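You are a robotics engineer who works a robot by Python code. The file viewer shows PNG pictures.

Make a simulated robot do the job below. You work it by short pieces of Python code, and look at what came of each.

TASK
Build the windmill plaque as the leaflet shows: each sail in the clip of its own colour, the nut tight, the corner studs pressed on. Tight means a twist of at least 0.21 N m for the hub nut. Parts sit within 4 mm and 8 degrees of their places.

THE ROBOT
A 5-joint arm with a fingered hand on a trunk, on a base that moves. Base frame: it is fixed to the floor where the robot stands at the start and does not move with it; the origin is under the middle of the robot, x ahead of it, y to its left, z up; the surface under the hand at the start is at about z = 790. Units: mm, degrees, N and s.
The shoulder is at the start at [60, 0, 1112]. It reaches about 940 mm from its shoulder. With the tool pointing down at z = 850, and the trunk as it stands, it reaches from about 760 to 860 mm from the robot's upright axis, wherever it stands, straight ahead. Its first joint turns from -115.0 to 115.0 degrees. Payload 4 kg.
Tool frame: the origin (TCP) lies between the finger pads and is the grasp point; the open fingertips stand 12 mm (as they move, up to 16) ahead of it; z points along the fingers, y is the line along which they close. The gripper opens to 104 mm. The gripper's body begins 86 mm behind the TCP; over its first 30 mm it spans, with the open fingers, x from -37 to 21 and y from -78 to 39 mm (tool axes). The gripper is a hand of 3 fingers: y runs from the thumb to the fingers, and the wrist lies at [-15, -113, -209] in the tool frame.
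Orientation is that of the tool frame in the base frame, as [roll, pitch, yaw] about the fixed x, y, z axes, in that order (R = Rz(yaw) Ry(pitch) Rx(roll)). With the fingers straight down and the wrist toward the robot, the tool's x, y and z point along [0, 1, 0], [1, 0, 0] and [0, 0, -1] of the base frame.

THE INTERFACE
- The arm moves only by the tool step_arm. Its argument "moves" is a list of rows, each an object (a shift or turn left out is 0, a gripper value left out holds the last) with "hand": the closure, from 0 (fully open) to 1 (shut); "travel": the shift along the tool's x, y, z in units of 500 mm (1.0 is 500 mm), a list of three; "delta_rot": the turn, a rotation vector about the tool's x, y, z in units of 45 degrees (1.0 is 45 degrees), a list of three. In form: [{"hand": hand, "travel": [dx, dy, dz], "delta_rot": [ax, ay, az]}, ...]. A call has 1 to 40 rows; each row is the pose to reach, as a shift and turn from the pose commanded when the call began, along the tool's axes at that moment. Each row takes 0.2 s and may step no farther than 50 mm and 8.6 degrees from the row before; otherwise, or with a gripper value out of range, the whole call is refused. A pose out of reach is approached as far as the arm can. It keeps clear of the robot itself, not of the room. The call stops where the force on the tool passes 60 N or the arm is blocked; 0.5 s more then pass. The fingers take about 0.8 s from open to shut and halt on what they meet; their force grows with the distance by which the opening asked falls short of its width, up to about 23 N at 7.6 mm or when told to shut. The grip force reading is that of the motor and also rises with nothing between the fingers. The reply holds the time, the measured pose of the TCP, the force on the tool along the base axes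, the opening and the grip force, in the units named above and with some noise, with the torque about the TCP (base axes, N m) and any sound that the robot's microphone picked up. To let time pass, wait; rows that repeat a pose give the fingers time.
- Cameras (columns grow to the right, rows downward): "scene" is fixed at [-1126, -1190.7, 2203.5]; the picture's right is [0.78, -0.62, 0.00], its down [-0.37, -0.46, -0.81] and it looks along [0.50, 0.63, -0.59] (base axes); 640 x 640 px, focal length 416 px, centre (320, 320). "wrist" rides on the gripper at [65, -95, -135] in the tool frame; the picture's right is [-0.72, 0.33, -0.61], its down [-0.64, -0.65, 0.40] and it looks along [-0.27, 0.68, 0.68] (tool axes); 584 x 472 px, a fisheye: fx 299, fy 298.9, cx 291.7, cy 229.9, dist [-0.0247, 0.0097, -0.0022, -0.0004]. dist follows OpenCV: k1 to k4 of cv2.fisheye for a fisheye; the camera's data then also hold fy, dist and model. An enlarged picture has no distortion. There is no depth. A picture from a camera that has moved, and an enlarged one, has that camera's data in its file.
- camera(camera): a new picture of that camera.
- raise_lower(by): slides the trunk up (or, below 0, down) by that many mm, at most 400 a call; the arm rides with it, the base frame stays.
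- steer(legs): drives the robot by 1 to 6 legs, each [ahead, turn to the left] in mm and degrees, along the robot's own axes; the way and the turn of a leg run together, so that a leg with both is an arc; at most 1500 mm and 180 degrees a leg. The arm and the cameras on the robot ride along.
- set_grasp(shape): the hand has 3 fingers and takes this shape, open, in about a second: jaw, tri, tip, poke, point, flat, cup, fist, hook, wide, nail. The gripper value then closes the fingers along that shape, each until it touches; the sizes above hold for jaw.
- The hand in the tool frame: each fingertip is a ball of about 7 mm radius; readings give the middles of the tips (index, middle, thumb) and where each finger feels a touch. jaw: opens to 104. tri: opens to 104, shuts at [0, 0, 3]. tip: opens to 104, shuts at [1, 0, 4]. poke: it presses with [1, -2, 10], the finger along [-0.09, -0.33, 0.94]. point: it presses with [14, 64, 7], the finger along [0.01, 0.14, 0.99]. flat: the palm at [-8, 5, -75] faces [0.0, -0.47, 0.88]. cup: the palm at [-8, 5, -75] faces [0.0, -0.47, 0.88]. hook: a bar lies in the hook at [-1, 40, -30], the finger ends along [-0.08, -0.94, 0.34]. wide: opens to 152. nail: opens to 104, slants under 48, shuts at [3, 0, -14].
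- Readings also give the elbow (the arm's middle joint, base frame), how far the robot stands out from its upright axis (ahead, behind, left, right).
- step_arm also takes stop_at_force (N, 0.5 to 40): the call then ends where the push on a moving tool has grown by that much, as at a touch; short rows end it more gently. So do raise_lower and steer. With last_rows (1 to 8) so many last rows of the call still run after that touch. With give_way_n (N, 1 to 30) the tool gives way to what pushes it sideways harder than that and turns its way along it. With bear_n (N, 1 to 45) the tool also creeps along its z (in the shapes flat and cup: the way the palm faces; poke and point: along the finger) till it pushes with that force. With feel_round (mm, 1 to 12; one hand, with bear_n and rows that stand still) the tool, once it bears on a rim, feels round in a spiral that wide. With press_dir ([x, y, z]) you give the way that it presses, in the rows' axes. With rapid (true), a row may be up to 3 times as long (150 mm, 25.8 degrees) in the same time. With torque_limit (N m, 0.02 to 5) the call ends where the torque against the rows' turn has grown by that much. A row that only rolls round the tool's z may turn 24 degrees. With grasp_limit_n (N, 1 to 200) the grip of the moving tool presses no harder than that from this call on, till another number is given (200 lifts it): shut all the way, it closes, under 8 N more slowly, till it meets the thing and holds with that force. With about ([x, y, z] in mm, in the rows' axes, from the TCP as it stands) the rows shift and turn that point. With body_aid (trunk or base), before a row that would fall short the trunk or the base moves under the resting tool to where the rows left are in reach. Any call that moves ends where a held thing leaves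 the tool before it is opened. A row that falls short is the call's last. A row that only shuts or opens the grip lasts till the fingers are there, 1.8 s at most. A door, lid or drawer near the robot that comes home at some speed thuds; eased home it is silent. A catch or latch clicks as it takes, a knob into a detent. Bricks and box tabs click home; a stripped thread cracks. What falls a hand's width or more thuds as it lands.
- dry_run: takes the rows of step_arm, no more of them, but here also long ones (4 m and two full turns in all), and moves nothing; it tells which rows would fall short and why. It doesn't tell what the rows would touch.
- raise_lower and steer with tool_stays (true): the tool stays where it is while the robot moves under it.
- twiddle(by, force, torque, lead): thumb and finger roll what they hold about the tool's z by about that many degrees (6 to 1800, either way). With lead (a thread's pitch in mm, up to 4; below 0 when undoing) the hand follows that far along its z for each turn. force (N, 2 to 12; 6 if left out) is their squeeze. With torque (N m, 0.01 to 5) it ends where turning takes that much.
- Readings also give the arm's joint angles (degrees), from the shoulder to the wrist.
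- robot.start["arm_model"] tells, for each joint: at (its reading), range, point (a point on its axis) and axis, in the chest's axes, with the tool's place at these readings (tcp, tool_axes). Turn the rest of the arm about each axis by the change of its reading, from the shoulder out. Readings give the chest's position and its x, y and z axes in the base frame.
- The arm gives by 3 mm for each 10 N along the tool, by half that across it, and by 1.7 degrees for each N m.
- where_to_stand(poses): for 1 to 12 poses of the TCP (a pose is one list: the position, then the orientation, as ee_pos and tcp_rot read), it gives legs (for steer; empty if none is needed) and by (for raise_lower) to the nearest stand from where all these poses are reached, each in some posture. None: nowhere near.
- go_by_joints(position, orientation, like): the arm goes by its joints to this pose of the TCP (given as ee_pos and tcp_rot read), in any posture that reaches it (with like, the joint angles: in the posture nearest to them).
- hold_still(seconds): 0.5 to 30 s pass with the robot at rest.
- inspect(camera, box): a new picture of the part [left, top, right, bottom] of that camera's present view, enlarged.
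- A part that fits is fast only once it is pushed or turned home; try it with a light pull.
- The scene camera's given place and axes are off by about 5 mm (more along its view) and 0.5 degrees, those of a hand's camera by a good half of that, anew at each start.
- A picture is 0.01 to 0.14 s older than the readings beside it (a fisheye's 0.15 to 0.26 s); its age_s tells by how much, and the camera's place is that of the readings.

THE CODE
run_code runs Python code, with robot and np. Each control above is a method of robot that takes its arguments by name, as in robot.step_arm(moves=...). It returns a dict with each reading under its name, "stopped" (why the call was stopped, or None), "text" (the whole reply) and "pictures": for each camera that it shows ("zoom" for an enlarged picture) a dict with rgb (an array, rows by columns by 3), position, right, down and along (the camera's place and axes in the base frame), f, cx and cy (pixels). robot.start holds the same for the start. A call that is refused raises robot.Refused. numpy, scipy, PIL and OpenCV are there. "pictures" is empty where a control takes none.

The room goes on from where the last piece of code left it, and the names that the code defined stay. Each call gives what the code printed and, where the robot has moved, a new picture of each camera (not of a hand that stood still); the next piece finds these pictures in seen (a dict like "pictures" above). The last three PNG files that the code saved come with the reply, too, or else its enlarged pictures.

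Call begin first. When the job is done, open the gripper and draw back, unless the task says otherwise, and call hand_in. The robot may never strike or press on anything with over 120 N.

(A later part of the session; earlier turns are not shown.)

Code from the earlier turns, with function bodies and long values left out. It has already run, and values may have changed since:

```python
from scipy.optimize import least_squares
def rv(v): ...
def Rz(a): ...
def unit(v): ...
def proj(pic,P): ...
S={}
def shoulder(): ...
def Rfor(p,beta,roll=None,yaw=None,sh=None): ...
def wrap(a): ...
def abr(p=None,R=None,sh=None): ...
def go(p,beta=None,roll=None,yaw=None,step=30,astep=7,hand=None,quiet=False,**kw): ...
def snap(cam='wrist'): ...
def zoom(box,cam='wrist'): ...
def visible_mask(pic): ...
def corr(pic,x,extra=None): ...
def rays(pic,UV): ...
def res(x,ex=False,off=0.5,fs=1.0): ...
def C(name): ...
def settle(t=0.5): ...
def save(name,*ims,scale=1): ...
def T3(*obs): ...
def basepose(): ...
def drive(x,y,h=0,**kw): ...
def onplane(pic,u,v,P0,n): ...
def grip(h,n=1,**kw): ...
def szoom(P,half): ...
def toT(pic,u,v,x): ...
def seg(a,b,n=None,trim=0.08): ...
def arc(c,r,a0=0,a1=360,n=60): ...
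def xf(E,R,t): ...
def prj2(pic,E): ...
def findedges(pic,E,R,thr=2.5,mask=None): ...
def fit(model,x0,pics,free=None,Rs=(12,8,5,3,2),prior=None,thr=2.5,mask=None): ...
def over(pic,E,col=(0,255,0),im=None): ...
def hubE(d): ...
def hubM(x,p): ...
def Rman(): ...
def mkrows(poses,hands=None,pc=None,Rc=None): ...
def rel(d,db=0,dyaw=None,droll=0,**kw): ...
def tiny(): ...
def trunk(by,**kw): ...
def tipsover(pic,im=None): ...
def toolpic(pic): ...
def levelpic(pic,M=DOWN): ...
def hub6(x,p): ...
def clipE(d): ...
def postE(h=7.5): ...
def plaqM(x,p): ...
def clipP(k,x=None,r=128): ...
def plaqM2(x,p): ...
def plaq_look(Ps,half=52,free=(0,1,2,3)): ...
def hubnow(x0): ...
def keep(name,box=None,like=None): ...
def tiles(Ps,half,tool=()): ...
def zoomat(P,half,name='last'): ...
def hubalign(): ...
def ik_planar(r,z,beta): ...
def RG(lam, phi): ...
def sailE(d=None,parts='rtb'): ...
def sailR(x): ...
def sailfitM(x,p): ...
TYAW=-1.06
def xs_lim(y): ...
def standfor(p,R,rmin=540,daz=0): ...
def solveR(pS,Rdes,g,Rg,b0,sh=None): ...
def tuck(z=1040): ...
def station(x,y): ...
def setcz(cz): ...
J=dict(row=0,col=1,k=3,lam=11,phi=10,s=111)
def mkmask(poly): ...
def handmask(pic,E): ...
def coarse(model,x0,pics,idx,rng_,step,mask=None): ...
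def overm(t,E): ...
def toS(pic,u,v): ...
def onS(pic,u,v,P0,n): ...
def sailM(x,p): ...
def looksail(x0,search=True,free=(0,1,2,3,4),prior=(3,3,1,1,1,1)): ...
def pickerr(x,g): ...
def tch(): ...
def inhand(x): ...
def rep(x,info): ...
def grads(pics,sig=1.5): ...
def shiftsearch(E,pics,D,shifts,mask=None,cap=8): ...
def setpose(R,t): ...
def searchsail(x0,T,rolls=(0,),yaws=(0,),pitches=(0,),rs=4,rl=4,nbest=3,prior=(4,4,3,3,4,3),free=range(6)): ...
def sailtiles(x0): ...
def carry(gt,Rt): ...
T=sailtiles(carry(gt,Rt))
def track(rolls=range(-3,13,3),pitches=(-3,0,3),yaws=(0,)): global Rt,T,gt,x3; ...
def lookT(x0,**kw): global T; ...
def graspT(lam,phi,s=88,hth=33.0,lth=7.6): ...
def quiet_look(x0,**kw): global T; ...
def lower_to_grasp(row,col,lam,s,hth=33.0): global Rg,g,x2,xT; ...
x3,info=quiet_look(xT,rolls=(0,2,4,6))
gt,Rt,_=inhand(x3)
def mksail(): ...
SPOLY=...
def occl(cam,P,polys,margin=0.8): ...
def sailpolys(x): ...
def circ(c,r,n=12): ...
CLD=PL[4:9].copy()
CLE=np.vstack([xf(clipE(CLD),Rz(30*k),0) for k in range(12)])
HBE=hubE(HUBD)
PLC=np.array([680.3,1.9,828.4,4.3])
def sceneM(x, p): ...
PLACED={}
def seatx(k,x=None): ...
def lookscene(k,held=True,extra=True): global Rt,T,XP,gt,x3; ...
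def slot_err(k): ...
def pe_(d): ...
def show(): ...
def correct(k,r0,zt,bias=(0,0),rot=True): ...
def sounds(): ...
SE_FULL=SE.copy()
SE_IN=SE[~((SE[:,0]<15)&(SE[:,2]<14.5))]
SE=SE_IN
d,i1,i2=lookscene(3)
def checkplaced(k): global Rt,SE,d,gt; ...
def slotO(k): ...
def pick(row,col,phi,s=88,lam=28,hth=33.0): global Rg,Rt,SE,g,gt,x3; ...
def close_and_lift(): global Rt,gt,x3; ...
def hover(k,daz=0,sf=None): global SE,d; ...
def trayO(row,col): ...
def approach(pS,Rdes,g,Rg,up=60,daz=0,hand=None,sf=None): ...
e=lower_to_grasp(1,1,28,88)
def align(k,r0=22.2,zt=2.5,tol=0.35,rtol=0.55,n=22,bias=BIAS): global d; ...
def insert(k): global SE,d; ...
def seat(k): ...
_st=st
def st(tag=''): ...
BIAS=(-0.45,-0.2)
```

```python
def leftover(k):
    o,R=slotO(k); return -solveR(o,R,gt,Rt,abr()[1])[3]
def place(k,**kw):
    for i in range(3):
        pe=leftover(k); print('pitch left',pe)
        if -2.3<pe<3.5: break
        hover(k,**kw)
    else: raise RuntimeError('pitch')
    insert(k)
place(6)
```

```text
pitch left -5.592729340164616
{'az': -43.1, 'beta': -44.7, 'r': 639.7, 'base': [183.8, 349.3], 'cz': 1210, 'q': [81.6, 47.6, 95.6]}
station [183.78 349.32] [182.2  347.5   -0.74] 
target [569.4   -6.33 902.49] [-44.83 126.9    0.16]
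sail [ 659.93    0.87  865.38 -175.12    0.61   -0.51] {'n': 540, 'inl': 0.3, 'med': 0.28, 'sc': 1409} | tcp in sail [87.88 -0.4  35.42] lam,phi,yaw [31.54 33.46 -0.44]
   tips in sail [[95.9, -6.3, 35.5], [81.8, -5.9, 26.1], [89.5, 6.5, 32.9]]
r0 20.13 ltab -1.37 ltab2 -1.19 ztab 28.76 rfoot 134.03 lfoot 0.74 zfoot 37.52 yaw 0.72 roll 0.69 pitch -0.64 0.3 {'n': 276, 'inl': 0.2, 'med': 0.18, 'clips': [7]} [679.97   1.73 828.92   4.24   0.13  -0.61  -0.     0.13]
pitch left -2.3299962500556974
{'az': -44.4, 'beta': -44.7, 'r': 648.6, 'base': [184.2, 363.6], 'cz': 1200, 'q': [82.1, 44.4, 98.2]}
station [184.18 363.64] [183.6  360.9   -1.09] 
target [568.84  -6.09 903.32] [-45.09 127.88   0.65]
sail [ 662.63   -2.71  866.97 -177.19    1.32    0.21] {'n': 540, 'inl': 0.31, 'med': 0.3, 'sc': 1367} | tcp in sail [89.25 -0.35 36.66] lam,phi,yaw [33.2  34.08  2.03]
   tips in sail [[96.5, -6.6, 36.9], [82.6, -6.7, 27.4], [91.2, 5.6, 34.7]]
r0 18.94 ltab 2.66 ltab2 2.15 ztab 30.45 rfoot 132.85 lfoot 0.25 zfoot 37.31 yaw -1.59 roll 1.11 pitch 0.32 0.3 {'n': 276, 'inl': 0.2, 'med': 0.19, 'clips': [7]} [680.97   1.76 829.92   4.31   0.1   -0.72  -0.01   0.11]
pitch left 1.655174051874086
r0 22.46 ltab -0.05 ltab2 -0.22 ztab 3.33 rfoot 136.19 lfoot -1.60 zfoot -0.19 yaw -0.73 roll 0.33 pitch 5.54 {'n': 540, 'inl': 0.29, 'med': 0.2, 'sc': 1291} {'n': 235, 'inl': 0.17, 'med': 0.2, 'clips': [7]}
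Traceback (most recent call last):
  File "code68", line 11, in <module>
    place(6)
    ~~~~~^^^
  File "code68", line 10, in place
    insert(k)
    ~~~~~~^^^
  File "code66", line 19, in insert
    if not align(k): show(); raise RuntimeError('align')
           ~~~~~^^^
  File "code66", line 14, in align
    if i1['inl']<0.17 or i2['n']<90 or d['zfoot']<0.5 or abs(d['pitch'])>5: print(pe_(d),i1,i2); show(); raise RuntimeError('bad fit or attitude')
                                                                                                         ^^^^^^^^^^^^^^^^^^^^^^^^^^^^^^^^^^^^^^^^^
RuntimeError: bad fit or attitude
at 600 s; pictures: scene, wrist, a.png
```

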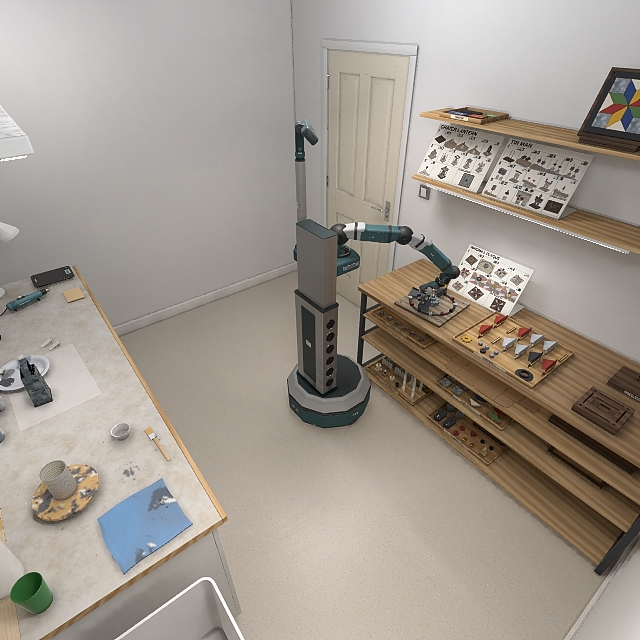

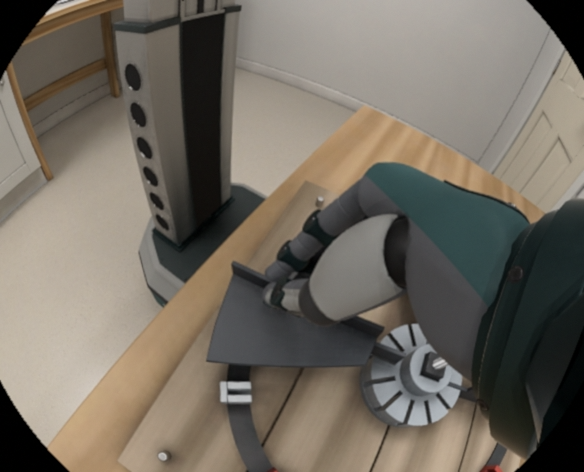

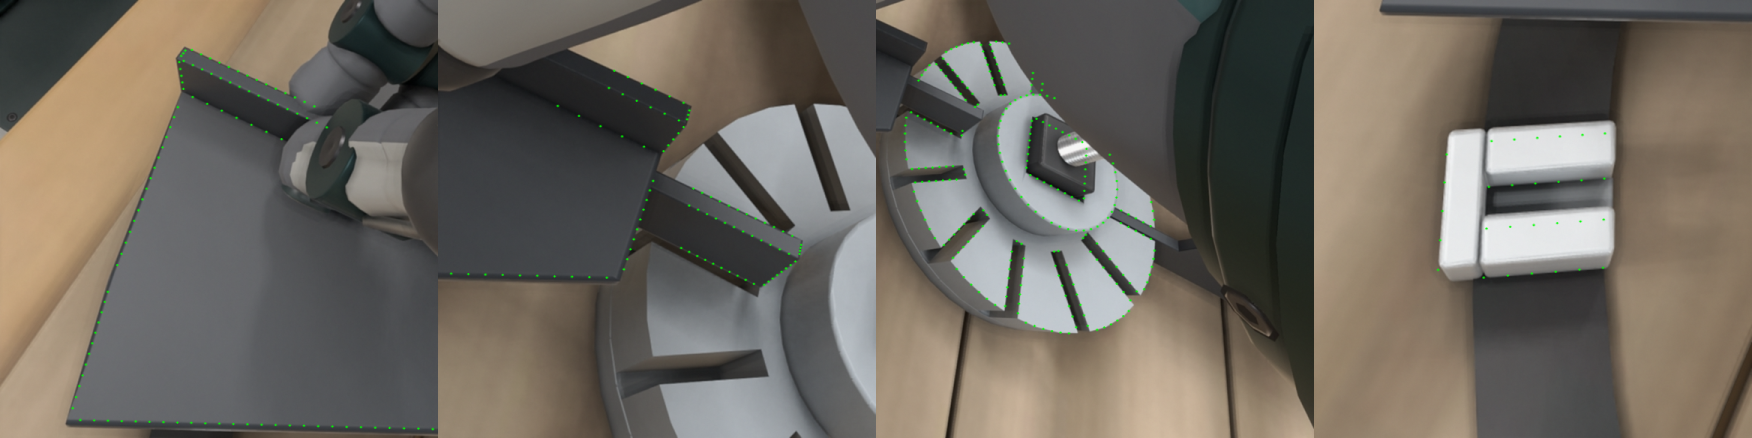

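```python
trunk(8); settle(); tch()
HOFF=np.array([0.15,-0.5])
CLB=np.vstack([xf(np.vstack([seg([121,s*7,-14.2],[133,s*7,-14.2],6) for s in (1,-1)]),Rz(30*k),0) for k in range(12)])
def clipsel(p):
    cam=Rz(PLC[3]).T@(p['position']-PLC[:3]); out=[]
    for E,isb in ((CLE,False),(CLB,True)):
        k=np.round(np.degrees(np.arctan2(E[:,1],E[:,0]))/30); a=np.radians(30*k); n=np.c_[-np.sin(a),np.cos(a)]
        l=(E[:,:2]*n).sum(1); cl=(n@cam[:2])/cam[2]; side=np.abs(E[:,3]*np.cos(a)+E[:,4]*np.sin(a))>0.9
        facing=np.sign(l)*cl   # >0: this edge is on the camera's side
        if isb: out.append(facing>0.12)
        else: out.append(~side|np.where(np.abs(l)>4,facing<0.12,facing>-0.12))
    return np.r_[out[0],out[1],np.ones(len(HBE),bool)]
def sceneM(x,p):
    return np.vstack([xf(np.vstack([CLE,CLB]),Rz(x[3]),x[:3]),xf(HBE,Rz(x[3]+x[7]),x[:3]+[x[4],x[5],23.24+x[6]])])
NCL=len(CLE)+len(CLB)
def fitscene(TT,polys):
    global HOFF
    bz=PLC[2]+23.24; polys=polys+[circ([PLC[0],PLC[1],bz-d_],17.5) for d_ in (0.5,5,10)]
    def mk(p,E): return handmask(p,E)&~occl(p['position'],E[:,:3],polys)&clipsel(p)
    isH=np.arange(NCL+len(HBE))>=NCL
    def mkh(p,E): return mk(p,E)&isH
    def mkc(p,E): return mk(p,E)&~isH
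    x0=np.r_[PLC,HOFF,0,0]; D=grads(TT)
    sh=np.array([[a,b,0] for a in np.arange(-4,4.1,0.5) for b in np.arange(-4,4.1,0.5)])
    x0[:3]+=sh[shiftsearch(sceneM(x0,0),TT[:1],D[:1],sh,mkh).argmax()]
    xh,ih=fit(sceneM,x0,TT[:1],free=[0,1,2,7],Rs=(8,5,3,2),mask=mkh,prior=[3,3,1.5,0.3,0.3,0.3,0.1,0.5])
    if len(TT)>1:
        sh=np.array([[a,b,0] for a in np.arange(-1.5,1.6,0.25) for b in np.arange(-1.5,1.6,0.25)])
        sc=shiftsearch(sceneM(xh,0),TT[1:],D[1:],sh,mkc); v=sh[(sc*(1-0.04*(sh**2).sum(1))).argmax()]
        xh[:2]+=v[:2]; xh[4:6]-=v[:2]
    X,i2=fit(sceneM,xh,TT,Rs=(4,3,2),mask=mk,prior=[3,3,1.5,0.02,0.3,0.3,0.05,0.5]); i2['n']=int(i2['n']*i2['inl'])
    S['mk']=mk; S['TT']=TT
    return X,i2
def lookscene(k,held=True):
    global gt,Rt,x3,T,XP
    Ps=[];hs=[]
    if held:
        xs=carry(gt,Rt); R=sailR(xs); Ps=[xs[:3]+R@[103,17,28],xs[:3]+R@[25,8,25]]; hs=[58,42]
    Ps.append(PLC[:3]+[0,0,12]); hs.append(62)
    full=keep('full'); polys=sum([sailpolys(seatx(j)) for j in PLACED],[])+(sailpolys(xs) if held else [])
    cand=[]
    for j in range(12):
        E=xf(clipE(CLD),Rz(PLC[3]+30*j),PLC[:3]); uv=proj(full,E[:,:3])
        v=(handmask(full,E)&~occl(full['position'],E[:,:3],polys)&(uv[:,0]>8)&(uv[:,0]<576)&(uv[:,1]>4)&(uv[:,1]<468)&(np.hypot(uv[:,0]-292,uv[:,1]-230)<310)).mean()
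        if v>0.45: cand.append((np.linalg.norm(E[:,:3].mean(0)-full['position']),j))
    cand.sort(); js=[j for _,j in cand[:4]]
    for j in js: Ps.append(PLC[:3]+Rz(PLC[3]+30*j)@[128,0,-4]); hs.append(32)
    T=tiles(Ps,hs); i1=None
    if held:
        xs=carry(gt,Rt); x3,i1=searchsail(xs,T[:2],rolls=(-2,0,2),yaws=(-1.2,0,1.2),pitches=(-2,0,2),rs=2.4,rl=2,nbest=2); gt,Rt,_=inhand(x3); TT=T[2:]
    else: TT=T
    polys=sum([sailpolys(seatx(j)) for j in PLACED],[])+(sailpolys(x3) if held else [])
    XP,i2=fitscene(TT,polys); i2['clips']=js
    if not held: return XP,i2
    return slot_err(k),i1,i2
def solveP(pS,Rdes,g,Rg,b0,p0=1.3):
    R=Rdes@Rg; p=pS+Rdes@g; x=np.array([b0,wrap(abr(p,R)[2])])
    for _ in range(2):
        def f(x):
            a=setpose(Rdes.T@Rfor(p,x[0],x[1])@Rg.T,[0,0,0]); return [a[3]*20,a[4]/0.9,(a[5]-p0)/2.0]
        x=least_squares(f,x).x; Rs=Rfor(p,x[0],x[1])@Rg.T; p=pS+Rs@g
    a=setpose(Rdes.T@Rs,[0,0,0]); return p,x[0],x[1],a[4],a[5]
def correct(k,r0,zt,bias=(0,0)):
    th=XP[3]+30*k; hub=XP[:3]+[XP[4],XP[5],0]
    A=hub+Rz(th+XP[7])@[r0,bias[0],7.5+zt]; B=XP[:3]+Rz(th)@[r0+114,bias[1],0]
    th2=np.degrees(np.arctan2(B[1]-A[1],B[0]-A[0]))
    p,b,r,ro,pi_=solveP(A,Rz(th2),gt,Rt,abr()[1])
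    p[2]+=max(0,2.0-(7.5+zt-114*np.sin(np.radians(pi_))))
    go(p,b,r,quiet=True,stop_at_force=4); settle(); return ro,pi_
def align(k,r0=22.2,zt=2.5,tol=0.35,rtol=0.55,n=22,bias=BIAS):
    global d
    for i in range(n):
        if max(abs(d['ltab']-bias[0]),abs(d['ltab2']-bias[0]))<tol and abs(d['lfoot']-bias[1])<tol+0.15 and abs(d['r0']-r0)<rtol and abs(d['roll'])<2.0 and -2.6<d['pitch']<4.2 and 0.7<d['ztab']<zt+2:
            print('aligned after',i,pe_(d)); return True
        z=zt if abs(d['ztab']-zt)<8 else zt+3
        if abs(d['lfoot']-bias[1]-d['ltab']+bias[0])>0.5 or abs(d['roll'])>1.8 or not -2.4<d['pitch']<3.8: correct(k,r0,z,bias)
        else:
            v=Rz(XP[3]+30*k)@[r0-d['r0'],(bias[0]-d['ltab'])*0.7+(bias[1]-d['lfoot'])*0.3,z-d['ztab']]
            rel(v,stop_at_force=4); settle()
        d,i1,i2=lookscene(k)
        if i1['inl']<0.17 or i2['n']<90 or abs(d['pitch'])>6: print(pe_(d),i1,i2); show(); raise RuntimeError('bad fit or attitude')
    print('not aligned',pe_(d)); return False
def leftover(k):
    o,R=slotO(k); return solveP(o,R,gt,Rt,abr()[1])[3:]
def place(k,**kw):
    for i in range(3):
        ro,pi_=leftover(k); print('roll, pitch left',ro,pi_)
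        if abs(ro)<1.5 and -1.8<pi_<3.6: break
        hover(k,**kw)
    else: raise RuntimeError('pitch')
    insert(k)
SE=SE_FULL
d,i1,i2=lookscene(6); print(pe_(d),i1,i2,XP,inhand(x3)[2],leftover(6)); show()
```

```text
tips [[6.4, 6.8, 3.7], [-11.2, 5.5, 3.1], [0.4, -6.1, 3.0]] touch [[6.1, 1.5, 3.7], [-11.2, 1.4, 5.4], [-1.1, -4.3, 3.7]] w 0.2 gf 10.1 F ['mean force: [-0.14, 0.08, 0.1]']
r0 23.53 ltab -2.51 ltab2 -2.18 ztab 9.64 rfoot 136.95 lfoot 0.59 zfoot 8.12 yaw 1.17 roll 0.81 pitch 4.54 {'n': 540, 'inl': 0.29, 'med': 0.26, 'sc': 1366} {'n': 267, 'inl': 0.16, 'med': 0.19, 'clips': [7]} [680.5    2.27 827.01   4.3    0.26  -0.73  -0.     0.05] [32.67 33.65  2.19] (np.float64(-0.10104299054721283), np.float64(1.8931818104674096))
at 601 s; pictures: scene, wrist, a.png
```

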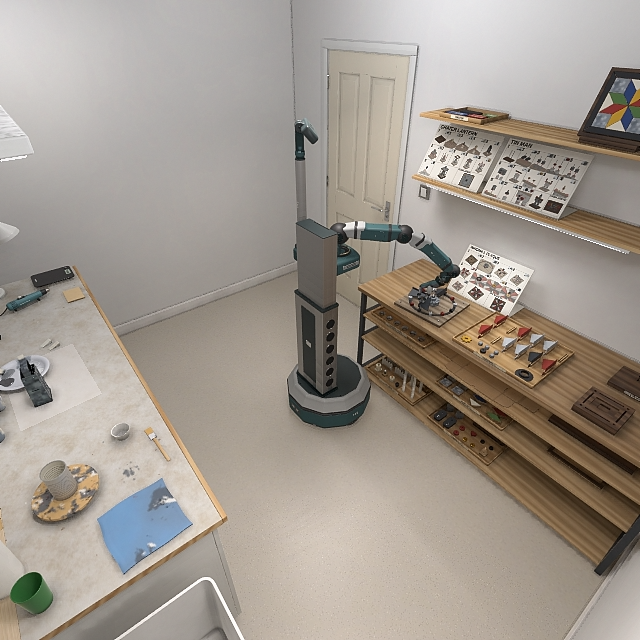

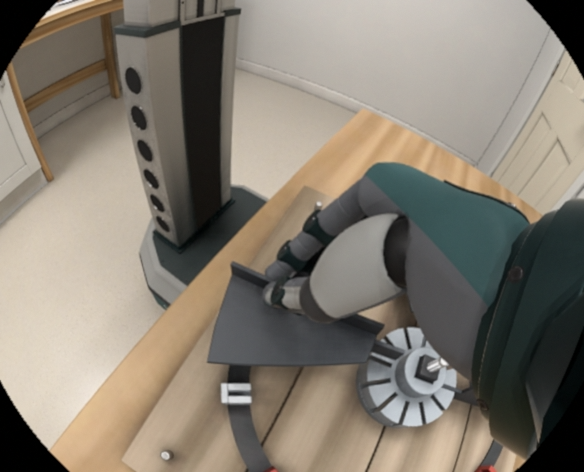

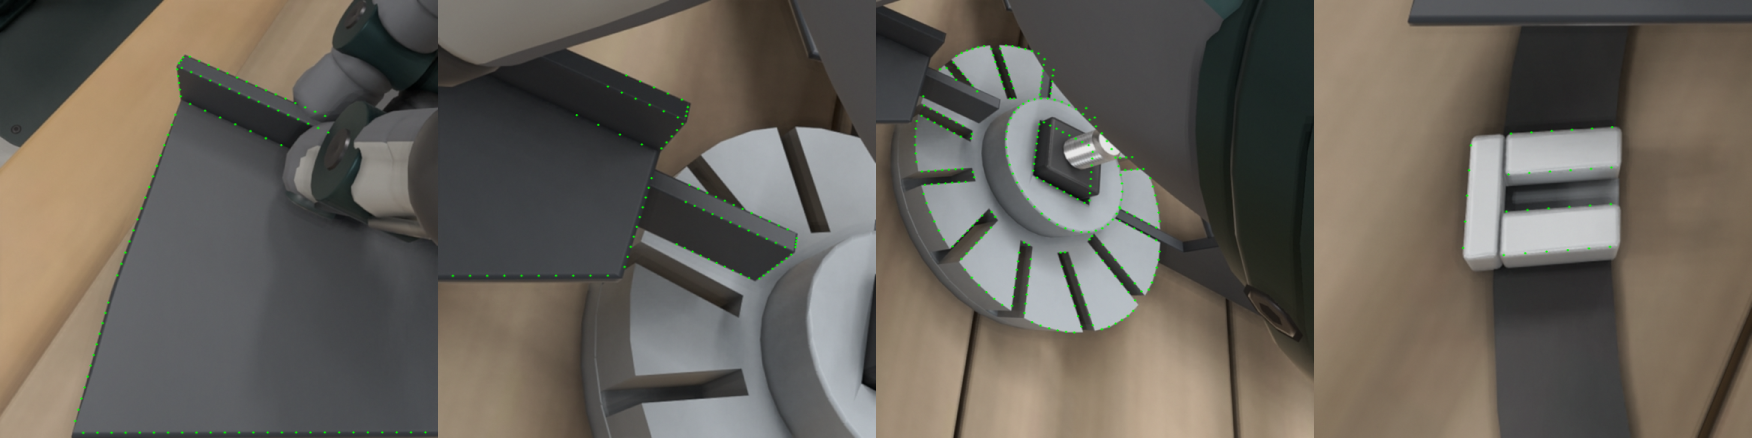

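```python
insert(6)
```

```text
aligned after 1 r0 22.37 ltab -0.37 ltab2 -0.44 ztab 2.72 rfoot 136.28 lfoot -0.36 zfoot 7.41 yaw -0.20 roll -0.43 pitch 1.41
   r0 22.33 ltab -0.24 ltab2 -0.34 ztab -1.71 rfoot 136.21 lfoot -0.40 zfoot 2.56 yaw -0.29 roll -0.35 pitch 1.62 F [-0.2 -0.7 -0.1] 0.31
   r0 22.08 ltab -0.23 ltab2 -0.32 ztab -6.70 rfoot 135.82 lfoot -0.03 zfoot -2.40 yaw -0.34 roll -0.79 pitch 1.61 F [ 1.  -0.3  0.1] 0.31
   r0 20.87 ltab -0.78 ltab2 -0.66 ztab -8.64 rfoot 134.61 lfoot 0.87 zfoot -4.66 yaw 0.50 roll -1.06 pitch 1.77 F [-0.2  0.4 -0.3] 0.26
   r0 21.65 ltab -0.51 ltab2 -0.67 ztab -14.25 rfoot 135.40 lfoot -0.67 zfoot -9.56 yaw -0.48 roll -1.12 pitch 1.41 F [ 1.4 -0.9  2.1] 0.3
  (force stop) trunk [567.5  -5.8 854.5] [0.1 0.5 0.8]
   r0 21.74 ltab -1.03 ltab2 -1.05 ztab -16.65 rfoot 135.68 lfoot -0.76 zfoot -9.20 yaw -0.09 roll -0.74 pitch 0.03 F [1.3 0.6 1.9] 0.3
  (force stop) trunk [567.9  -6.3 854.5] [1.  0.  1.1]
  tips [[6.3, 13.7, 4.0], [-11.4, 14.4, 3.6], [-0.6, -14.1, 2.9]] touch None w 13.8 gf 0.0 F ['mean force: [0.36, 0.01, 0.39]']
placed 6 r0 21.23 ltab -1.00 ltab2 -0.88 ztab -16.49 rfoot 134.87 lfoot 0.63 zfoot -6.80 yaw 0.42 roll -3.14 pitch -1.10 0.33 300
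at 615 s; pictures: scene, wrist, a.png
```

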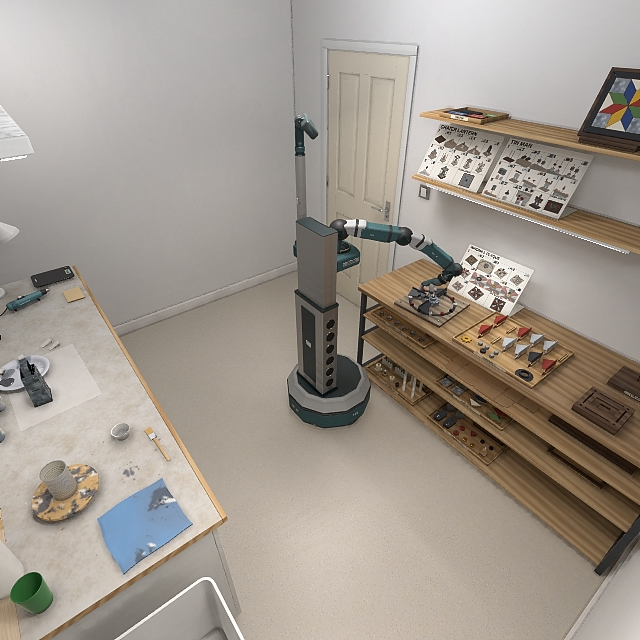

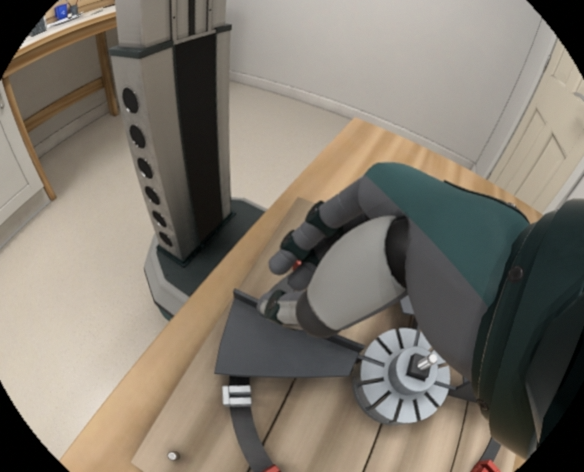

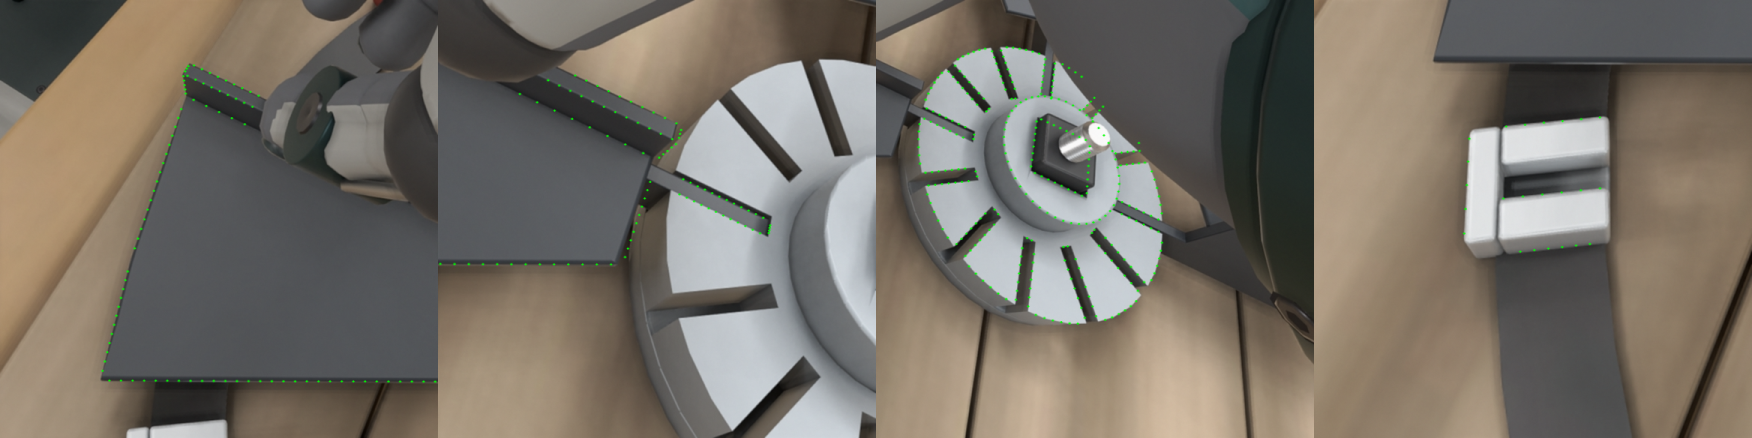

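```python
def hover(k,daz=0,sf=None,pitch=1.3,drift=1.0):
    global d,SE
    SE=SE_FULL; o,R=slotO(k); J['k']=k
    if sf is None:
        Rp=R@rv([0,pitch,0])@rv([-drift,0,0]); sf=standfor(o+Rp@gt,Rp@Rt)
    if sf['cz'] is None or sf['r']>686: print(sf); raise RuntimeError('no stand')
    approach(o+R@[3,0,0],R,gt,Rt,up=50,sf=sf)
    track(rolls=(-3,0,3),pitches=(-3,0,3),yaws=(-2,0,2))
    d,i1,i2=lookscene(k); print(pe_(d),i1['inl'],i2,XP)
pick(0,4,21.5)
o,R=slotO(9)
for pt in (1.3,2.5,3.5):
    Rp=R@rv([0,pt,0]); print(pt,standfor(o+Rp@gt,Rp@Rt))
tiny()
```

```text
{'az': -56.5, 'beta': 34.8, 'r': 666.3, 'base': [173.5, -16.3], 'cz': 1150, 'q': [78.9, 40.9, 25.3]}
station [173.54 -16.32] [171.7  -18.1   -0.46] 
target [ 696.21 -652.86  876.02] [ 34.82 -40.14   0.1 ]
seen [ 610.48 -648.59  795.79   -0.83   -2.57   -1.27] {'n': 540, 'inl': 0.39, 'med': 0.31, 'sc': 1622}
phi 21.578336757698683 pe 6.203321858903439e-05 b,r 34.80831322980932 -40.11143743678737
e [  1.23  -1.77 -27.46] {'n': 540, 'inl': 0.32, 'med': 0.38, 'sc': 1488}
e [ -0.81   0.26 -27.31] {'n': 540, 'inl': 0.29, 'med': 0.34, 'sc': 1425}
e [-0.63  0.79 -0.25]
sail [ 609.82 -648.46  795.91   -0.91   -2.22   -0.27] {'n': 540, 'inl': 0.29, 'med': 0.46, 'sc': 1446} | tcp in sail [88.13 -2.14 34.13] lam,phi,yaw [25.79 21.21 -0.77]
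   tips in sail [[96.2, -14.9, 30.3], [79.6, -15.5, 24.1], [87.8, 12.3, 33.8]]
  tips [[6.3, 13.7, 4.0], [-11.4, 14.4, 3.6], [-0.6, -14.1, 2.9]] touch None w 13.8 gf 0.0 F ['mean force: [0.23, -0.16, 0.3]']
  tips [[5.2, 5.4, 4.5], [-11.1, 6.1, 3.9], [-0.2, -7.5, 2.6]] touch [[4.9, 0.8, 5.1], [-11.3, 1.0, 5.1], [-1.1, -3.2, 3.2]] w 0.0 gf 10.0 F ['mean force: [-0.12, -0.27, 0.65]']
sail [ 612.06 -648.69  814.4    -0.23    0.87   -1.33] {'n': 540, 'inl': 0.3, 'med': 0.29, 'sc': 1348} | tcp in sail [87.99 -0.8  35.63] lam,phi,yaw [29.07 20.21 -0.14]
   tips in sail [[94.7, -5.5, 32.5], [80.0, -6.8, 27.5], [88.4, 7.0, 34.1]]
1.3 {'az': np.float64(34.39036134180722), 'beta': np.float64(-34.222925492314616), 'r': np.float64(656.4077132341022), 'base': array([ 163.16, -387.24]), 'cz': 1210, 'q': array([81.22, 42.62, 90.38])}
2.5 {'az': np.float64(32.83482741033072), 'beta': np.float64(-33.635366072207), 'r': np.float64(644.5732094221572), 'base': array([ 163.61, -370.99]), 'cz': 1230, 'q': array([81.13, 46.54, 85.96])}
3.5 {'az': np.float64(31.494106257037743), 'beta': np.float64(-33.167943168600026), 'r': np.float64(635.0790418876117), 'base': array([ 163.99, -357.43]), 'cz': 1250, 'q': array([82.02, 48.51, 82.64])}
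at 663 s; pictures: scene, wrist, n.png
```

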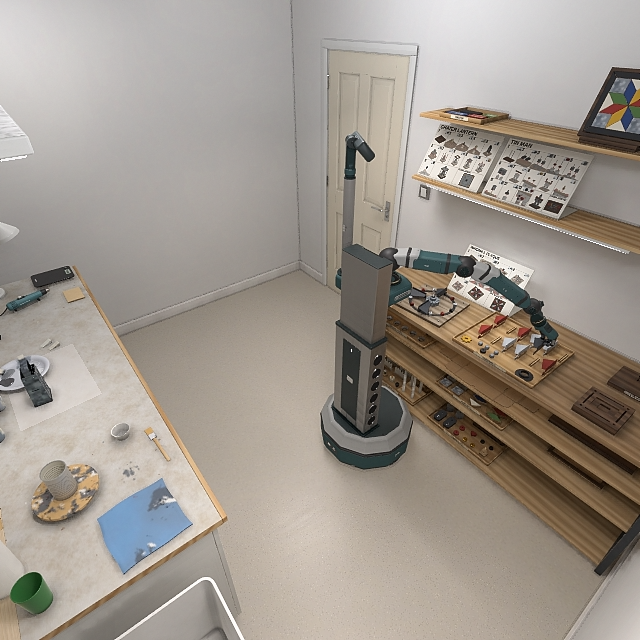

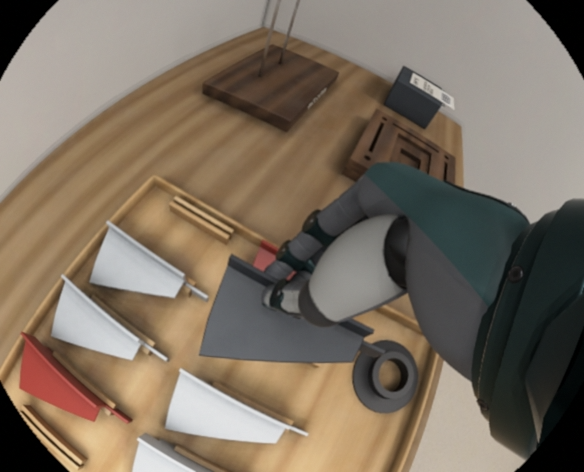

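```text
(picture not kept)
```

```python
hover(9); place(9)
```

```text
{'az': 33.7, 'beta': -35.1, 'r': 655.8, 'base': [163.4, -380.0], 'cz': 1210, 'q': [81.3, 42.8, 91.0]}
station [ 163.36 -379.97] [ 160.7  -381.7    -1.13] 
target [ 688.07 -112.15  901.62] [-33.93 145.73  -1.88]
sail [684.74 -25.6  866.76 -85.28   3.25   0.37] {'n': 540, 'inl': 0.31, 'med': 0.35, 'sc': 1465} | tcp in sail [87.41 -0.52 35.81] lam,phi,yaw [32.35 18.71  0.28]
   tips in sail [[94.4, -4.4, 33.0], [78.2, -5.0, 27.5], [88.1, 7.0, 33.4]]
r0 24.98 ltab 0.72 ltab2 0.83 ztab 30.17 rfoot 140.04 lfoot 2.29 zfoot 36.76 yaw 0.34 roll 3.21 pitch 0.46 0.3 {'n': 334, 'inl': 0.08, 'med': 0.24, 'clips': [10, 11, 2, 3]} [681.17   0.24 829.14   4.34   0.98  -0.99  -0.01  -0.02]
roll, pitch left 0.4096532648296838 -2.0273700034003905
{'az': 29.5, 'beta': -37.2, 'r': 639.7, 'base': [164.6, -335.3], 'cz': 1240, 'q': [82.1, 47.1, 88.0]}
station [ 164.61 -335.32] [ 165.3  -337.     -0.53] 
target [ 688.34 -111.41  902.12] [-36.1  150.14  -1.74]
sail [683.6  -21.88 866.54 -84.53   1.41   0.84] {'n': 540, 'inl': 0.3, 'med': 0.34, 'sc': 1433} | tcp in sail [88.08 -1.05 35.98] lam,phi,yaw [33.6  17.79 -0.5 ]
   tips in sail [[96.4, -6.3, 34.5], [78.0, -6.7, 28.0], [88.1, 6.5, 34.2]]
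r0 22.52 ltab 0.37 ltab2 0.72 ztab 31.47 rfoot 137.61 lfoot 3.53 zfoot 37.25 yaw 1.11 roll 1.44 pitch 0.87 0.3 {'n': 292, 'inl': 0.07, 'med': 0.2, 'clips': [10, 11, 2, 3]} [680.51   1.6  827.59   4.36   1.06  -1.04   0.    -0.06]
roll, pitch left 0.2500742493135282 -1.1683488154936459
aligned after 2 r0 21.89 ltab -0.62 ltab2 -0.73 ztab 2.80 rfoot 137.19 lfoot -0.21 zfoot 13.16 yaw -0.36 roll 0.14 pitch -1.44
   r0 22.55 ltab -1.11 ltab2 -1.16 ztab -2.68 rfoot 137.63 lfoot -0.63 zfoot 8.40 yaw -0.21 roll 0.30 pitch -1.80 F [ 0.  -0.4  0.4] 0.32
   r0 22.07 ltab -0.94 ltab2 -0.89 ztab -7.88 rfoot 137.04 lfoot 0.29 zfoot 3.69 yaw 0.12 roll 0.36 pitch -2.04 F [0.  0.7 0.5] 0.27
   r0 22.75 ltab -1.40 ltab2 -1.32 ztab -12.10 rfoot 137.73 lfoot 0.15 zfoot 0.06 yaw 0.25 roll -0.24 pitch -2.34 F [-0.1  0.5  0.4] 0.29
  (force stop) trunk [ 686.2 -109.2  863.4] [-1.  -0.1  1.3]
   r0 23.27 ltab -1.50 ltab2 -1.35 ztab -17.62 rfoot 137.88 lfoot 0.50 zfoot 0.61 yaw 0.48 roll -0.77 pitch -5.40 F [-0.3  0.6  1.6] 0.23
Traceback (most recent call last):
  File "code72", line 1, in <module>
    hover(9); place(9)
              ~~~~~^^^
  File "code69", line 92, in place
    insert(k)
    ~~~~~~^^^
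  File "code66", line 25, in insert
    if (i==0 and d['ztab']>-0.8) or (s_ and d['zfoot']>-7) or abs(d['pitch'])>5: show(); raise RuntimeError('caught')
                                                                                         ^^^^^^^^^^^^^^^^^^^^^^^^^^^^
RuntimeError: caught
at 731 s; pictures: scene, wrist, a.png
```

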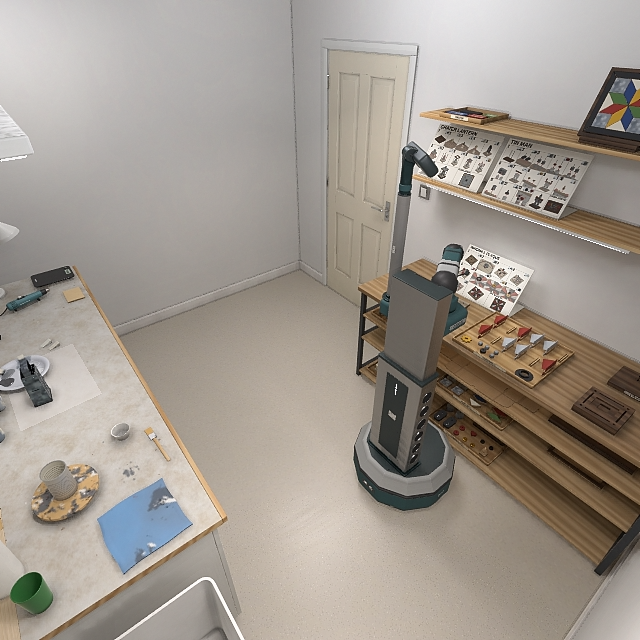

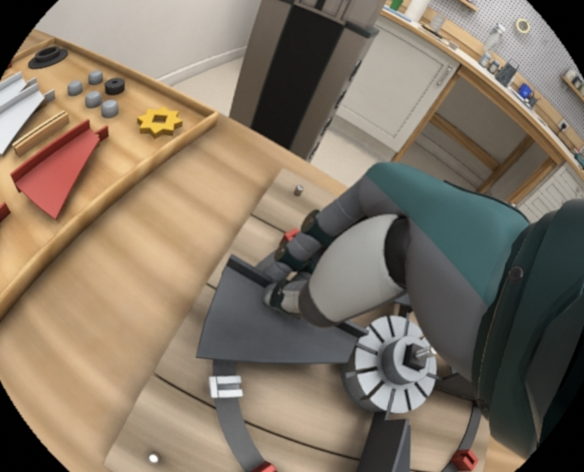

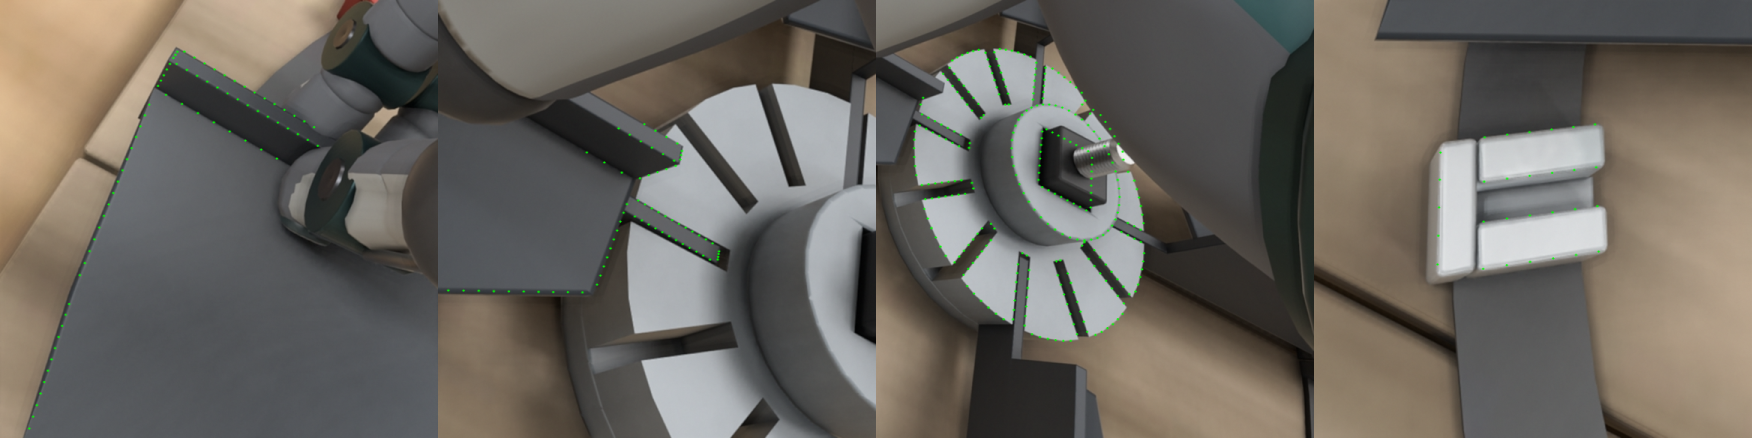

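```python
trunk(30); settle(); SE=SE_FULL; track(rolls=(-2,0,2),pitches=(-2,0,2),yaws=(-1,0,1))
HOFF=np.array([0.5,-0.7])
solveP.__defaults__=(2.0,)
def rerr(d): return 0.5*((d['r0']-22.1)+(d['rfoot']-136.0))
def align(k,zt=2.5,tol=0.35,rtol=0.45,n=26,bias=BIAS):
    global d
    for i in range(n):
        if max(abs(d['ltab']-bias[0]),abs(d['ltab2']-bias[0]))<tol and abs(d['lfoot']-bias[1])<tol+0.15 and abs(rerr(d))<rtol and d['r0']>21.35 and abs(d['roll'])<2.0 and -0.6<d['pitch']<4.3 and 0.7<d['ztab']<zt+2:
            print('aligned after',i,pe_(d)); return True
        z=zt if abs(d['ztab']-zt)<8 else zt+3
        r0=max(21.7,d['r0']-rerr(d))
        if abs(d['lfoot']-bias[1]-d['ltab']+bias[0])>0.5 or abs(d['roll'])>1.8 or not -0.4<d['pitch']<4.0: correct(k,r0,z,bias)
        else:
            v=Rz(XP[3]+30*k)@[r0-d['r0'],(bias[0]-d['ltab'])*0.7+(bias[1]-d['lfoot'])*0.3,z-d['ztab']]
            rel(v,stop_at_force=4); settle()
        d,i1,i2=lookscene(k)
        if i1['inl']<0.17 or i2['n']<90 or abs(d['pitch'])>6: print(pe_(d),i1,i2); show(); raise RuntimeError('bad fit or attitude')
    print('not aligned',pe_(d)); return False
def place(k,**kw):
    for i in range(3):
        ro,pi_=leftover(k); print('roll, pitch left',np.array([ro,pi_]))
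        if abs(ro)<1.5 and 0.0<pi_<3.8: break
        hover(k,**dict(kw,drift=0.7))
    else: raise RuntimeError('pitch')
    insert(k)
hover.__defaults__=(0,None,2.2,2.0)
trunk(40); hover(9,drift=0.5); place(9)
```

```text
sail [684.87 -23.26 851.01 -86.72   0.01  -2.71] {'n': 540, 'inl': 0.32, 'med': 0.25, 'sc': 1344} | tcp in sail [88.42 -1.29 36.18] lam,phi,yaw [33.32 16.5   0.11]
   tips in sail [[94.2, -7.3, 33.6], [78.9, -5.5, 28.8], [89.1, 5.7, 34.2]]
{'az': 24.8, 'beta': -36.4, 'r': 614.5, 'base': [165.8, -291.8], 'cz': 1270, 'q': [81.2, 54.8, 80.5]}
station [ 165.83 -291.82] [ 163.7  -289.8     0.76] 
target [ 687.66 -113.21  900.54] [-35.68 156.24  -2.92]
sail [685.76 -22.81 868.38 -86.41   1.09   2.54] {'n': 540, 'inl': 0.29, 'med': 0.29, 'sc': 1323} | tcp in sail [88.36 -1.4  35.9 ] lam,phi,yaw [34.5  16.06  1.3 ]
   tips in sail [[95.6, -5.8, 33.8], [79.6, -6.7, 29.1], [88.8, 5.8, 34.0]]
r0 22.23 ltab 1.10 ltab2 0.88 ztab 32.29 rfoot 137.36 lfoot 0.54 zfoot 34.53 yaw -0.75 roll 1.10 pitch 2.64 0.31 {'n': 292, 'inl': 0.07, 'med': 0.24, 'clips': [10, 11, 2, 3]} [681.97   0.49 828.64   4.3    1.03  -1.18  -0.     0.01]
roll, pitch left [-0.04  2.65]
aligned after 2 r0 21.67 ltab -0.70 ltab2 -0.79 ztab 1.68 rfoot 136.97 lfoot -0.14 zfoot 3.76 yaw -0.28 roll 0.91 pitch 2.73
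   r0 21.67 ltab -0.78 ltab2 -0.95 ztab -2.66 rfoot 136.77 lfoot -1.46 zfoot -1.40 yaw -0.70 roll 0.17 pitch 3.14 F [-1.1 -0.3  0.1] 0.26
   r0 21.04 ltab -0.77 ltab2 -0.86 ztab -7.37 rfoot 136.09 lfoot -0.38 zfoot -5.67 yaw -0.29 roll 0.30 pitch 2.92 F [-0.4 -0.3  0.6] 0.26
   r0 21.59 ltab -0.64 ltab2 -0.58 ztab -8.67 rfoot 136.73 lfoot 0.89 zfoot -7.11 yaw 0.21 roll 0.01 pitch 2.99 F [-0.5  0.9  0.1] 0.26
  (force stop) trunk [ 686.5 -111.7  855.6] [-0.9  0.7  1. ]
   r0 21.37 ltab -1.09 ltab2 -1.11 ztab -14.10 rfoot 136.38 lfoot -0.21 zfoot -10.44 yaw -0.03 roll -0.41 pitch 1.93 F [0.5 1.2 0.9] 0.3
  (force stop) trunk [ 687.7 -113.   855.2] [-0.2  0.4  0.1]
   r0 21.25 ltab -0.92 ltab2 -0.98 ztab -15.68 rfoot 136.51 lfoot -0.22 zfoot -9.93 yaw -0.20 roll -1.00 pitch 0.88 F [-0.4  0.   2.1] 0.26
  (force stop) trunk [ 688.1 -112.7  855. ] [-0.6  0.3  1.5]
  tips [[6.5, 12.7, 4.1], [-10.7, 13.8, 4.7], [0.2, -14.4, 2.7]] touch None w 14.5 gf 0.0 F ['mean force: [0.3, -0.21, -0.41]']
placed 9 r0 21.33 ltab -1.48 ltab2 -1.51 ztab -17.52 rfoot 136.68 lfoot -0.50 zfoot -10.25 yaw -0.07 roll -3.17 pitch 0.12 0.35 367
at 770 s; pictures: scene, wrist, a.png
```

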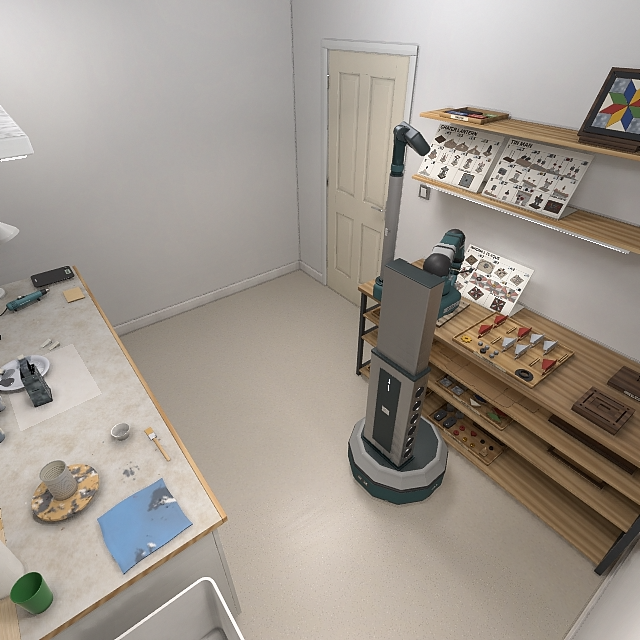

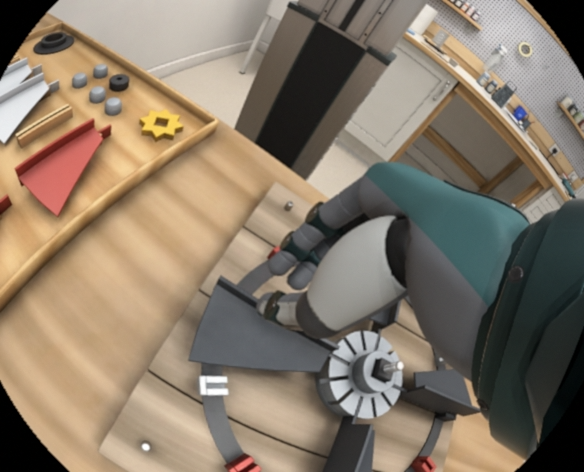

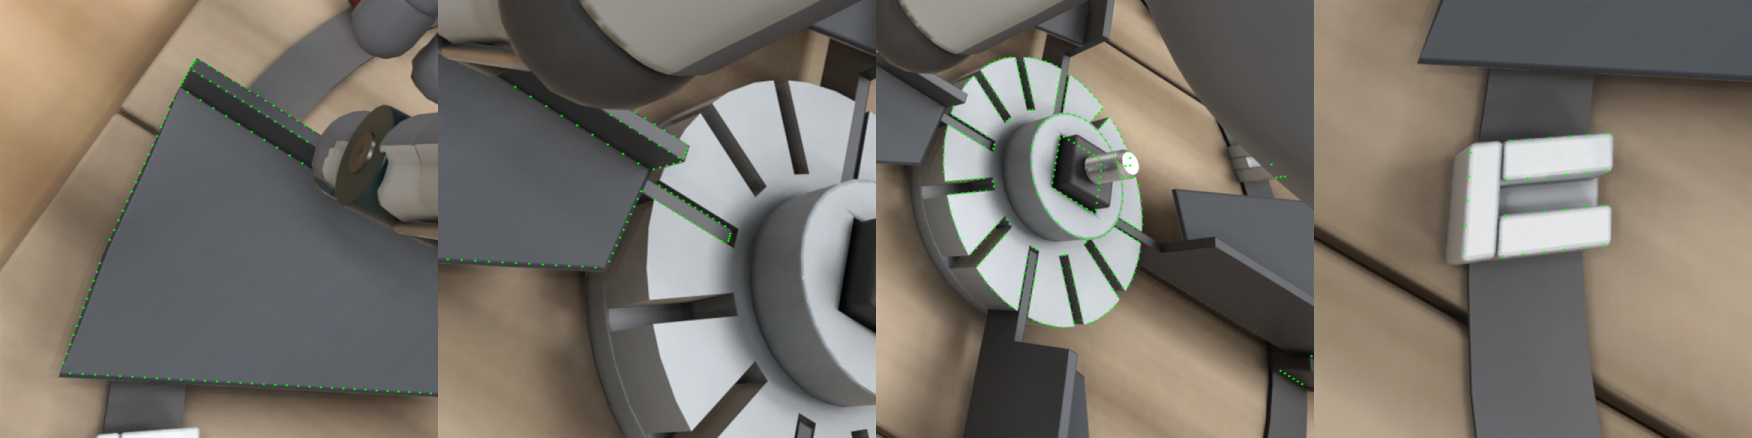

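```python
def surfpts(Q,n=25):
    out=[]
    for i in range(1,len(Q)-1):
        for a in np.linspace(0,1,n):
            for b in np.linspace(0,1-a,max(2,int(n*(1-a)))): out.append(Q[0]+a*(Q[i]-Q[0])+b*(Q[i+1]-Q[0]))
    return np.array(out)
SP=np.vstack([surfpts(Q,60) for Q in SPOLY])
def clearance(lam,phi,s,hth=33):
    g,Rg=graspT(lam,phi,s,hth); res=[]
    ch={'mid':[(-11,14,4),(-11,27.5,-6.3),(-11,41,-32),(-11,36,-80)],'idx':[(6,14,4),(6,25,-7),(6,36,-27),(6,33,-75)],'th':[(0,-14.5,2.7),(0,-24,-15),(0,-32,-48)]}
    for dk in (-1,1):
        P=(SP@rv([-2.5,0,0]).T+[22,0,0])@Rz(30*dk).T-[22,0,0]
        for n,c in ch.items():
            c=np.array(c)@Rg.T+g; pts=np.vstack([np.linspace(c[i],c[i+1],10) for i in range(len(c)-1)])
            res.append(np.linalg.norm(pts[:,None]-P[None,::3],axis=2).min()-8.5)
    return np.array(res)
for lam,phi in ((28,35),(32,35),(28,22),(30,8),(30,-10)):
    for s in (80,88,96,104): print(lam,phi,s,clearance(lam,phi,s))
trunk(60); go([600,-120,1000],-10,100); go([640,-70,960],0,0); settle()
T=tiles([[680,2,840]],150); save('a.png',T[0])
```

```text
28 35 80 [-3.42  9.91 24.41 52.61 58.96 21.52]
28 35 88 [-0.85 12.19 25.83 56.6  62.95 25.19]
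28 35 96 [ 1.81 13.47 27.26 60.6  66.95 28.86]
28 35 104 [ 3.28 14.83 28.67 64.6  70.93 32.55]
32 35 80 [-1.41 11.76 24.29 52.46 58.67 20.26]
32 35 88 [ 1.35 13.11 25.7  56.46 62.66 23.84]
32 35 96 [ 3.   14.42 27.14 60.45 66.67 27.39]
32 35 104 [ 4.25 15.76 28.54 64.45 70.65 30.96]
28 22 80 [ 0.14  9.16 24.52 51.62 58.98 24.2 ]
28 22 88 [ 1.86 10.56 25.93 55.62 62.96 27.88]
28 22 96 [ 3.19 11.82 27.37 59.62 66.95 31.64]
28 22 104 [ 4.52 13.19 28.78 63.61 70.92 35.41]
30 8 80 [ 3.04  8.08 24.51 50.82 58.81 26.18]
30 8 88 [ 4.41  9.45 25.92 54.77 62.78 29.85]
30 8 96 [ 5.71 10.73 27.37 58.73 66.76 33.59]
30 8 104 [ 7.05 12.08 28.76 62.67 70.73 37.37]
30 -10 80 [ 6.12  6.11 24.56 49.74 58.45 28.57]
30 -10 88 [ 7.44  7.44 25.97 53.72 62.39 32.44]
30 -10 96 [ 8.85  8.8  27.42 57.69 66.35 36.32]
30 -10 104 [10.12 10.11 28.8  61.67 70.33 40.21]
go t 774.5 p [ 600.8 -118.6  999.3] abr [ 29.59  -9.94 100.26  -0.09] F [ 0.1 -0.2  0.1] T [-0.01  0.02 -0.02] w 14.5 gf 0.1 q [ -28.9   56.9  103.3   29.8 -100.1] base [ 167.2 -292.3    1.1] cz 1397.2  
go t 778.4 p [639.1 -72.2 960.6] abr [25.74 -0.3  -0.04 -0.  ] F [-0.9  0.9 -1. ] T [0.   0.03 0.  ] w 14.5 gf 0.0 q [-25.2  65.5  90.3  24.3   0.4] base [ 167.2 -292.3    1.1] cz 1397.2
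at 779 s; pictures: scene, wrist, a.png
```

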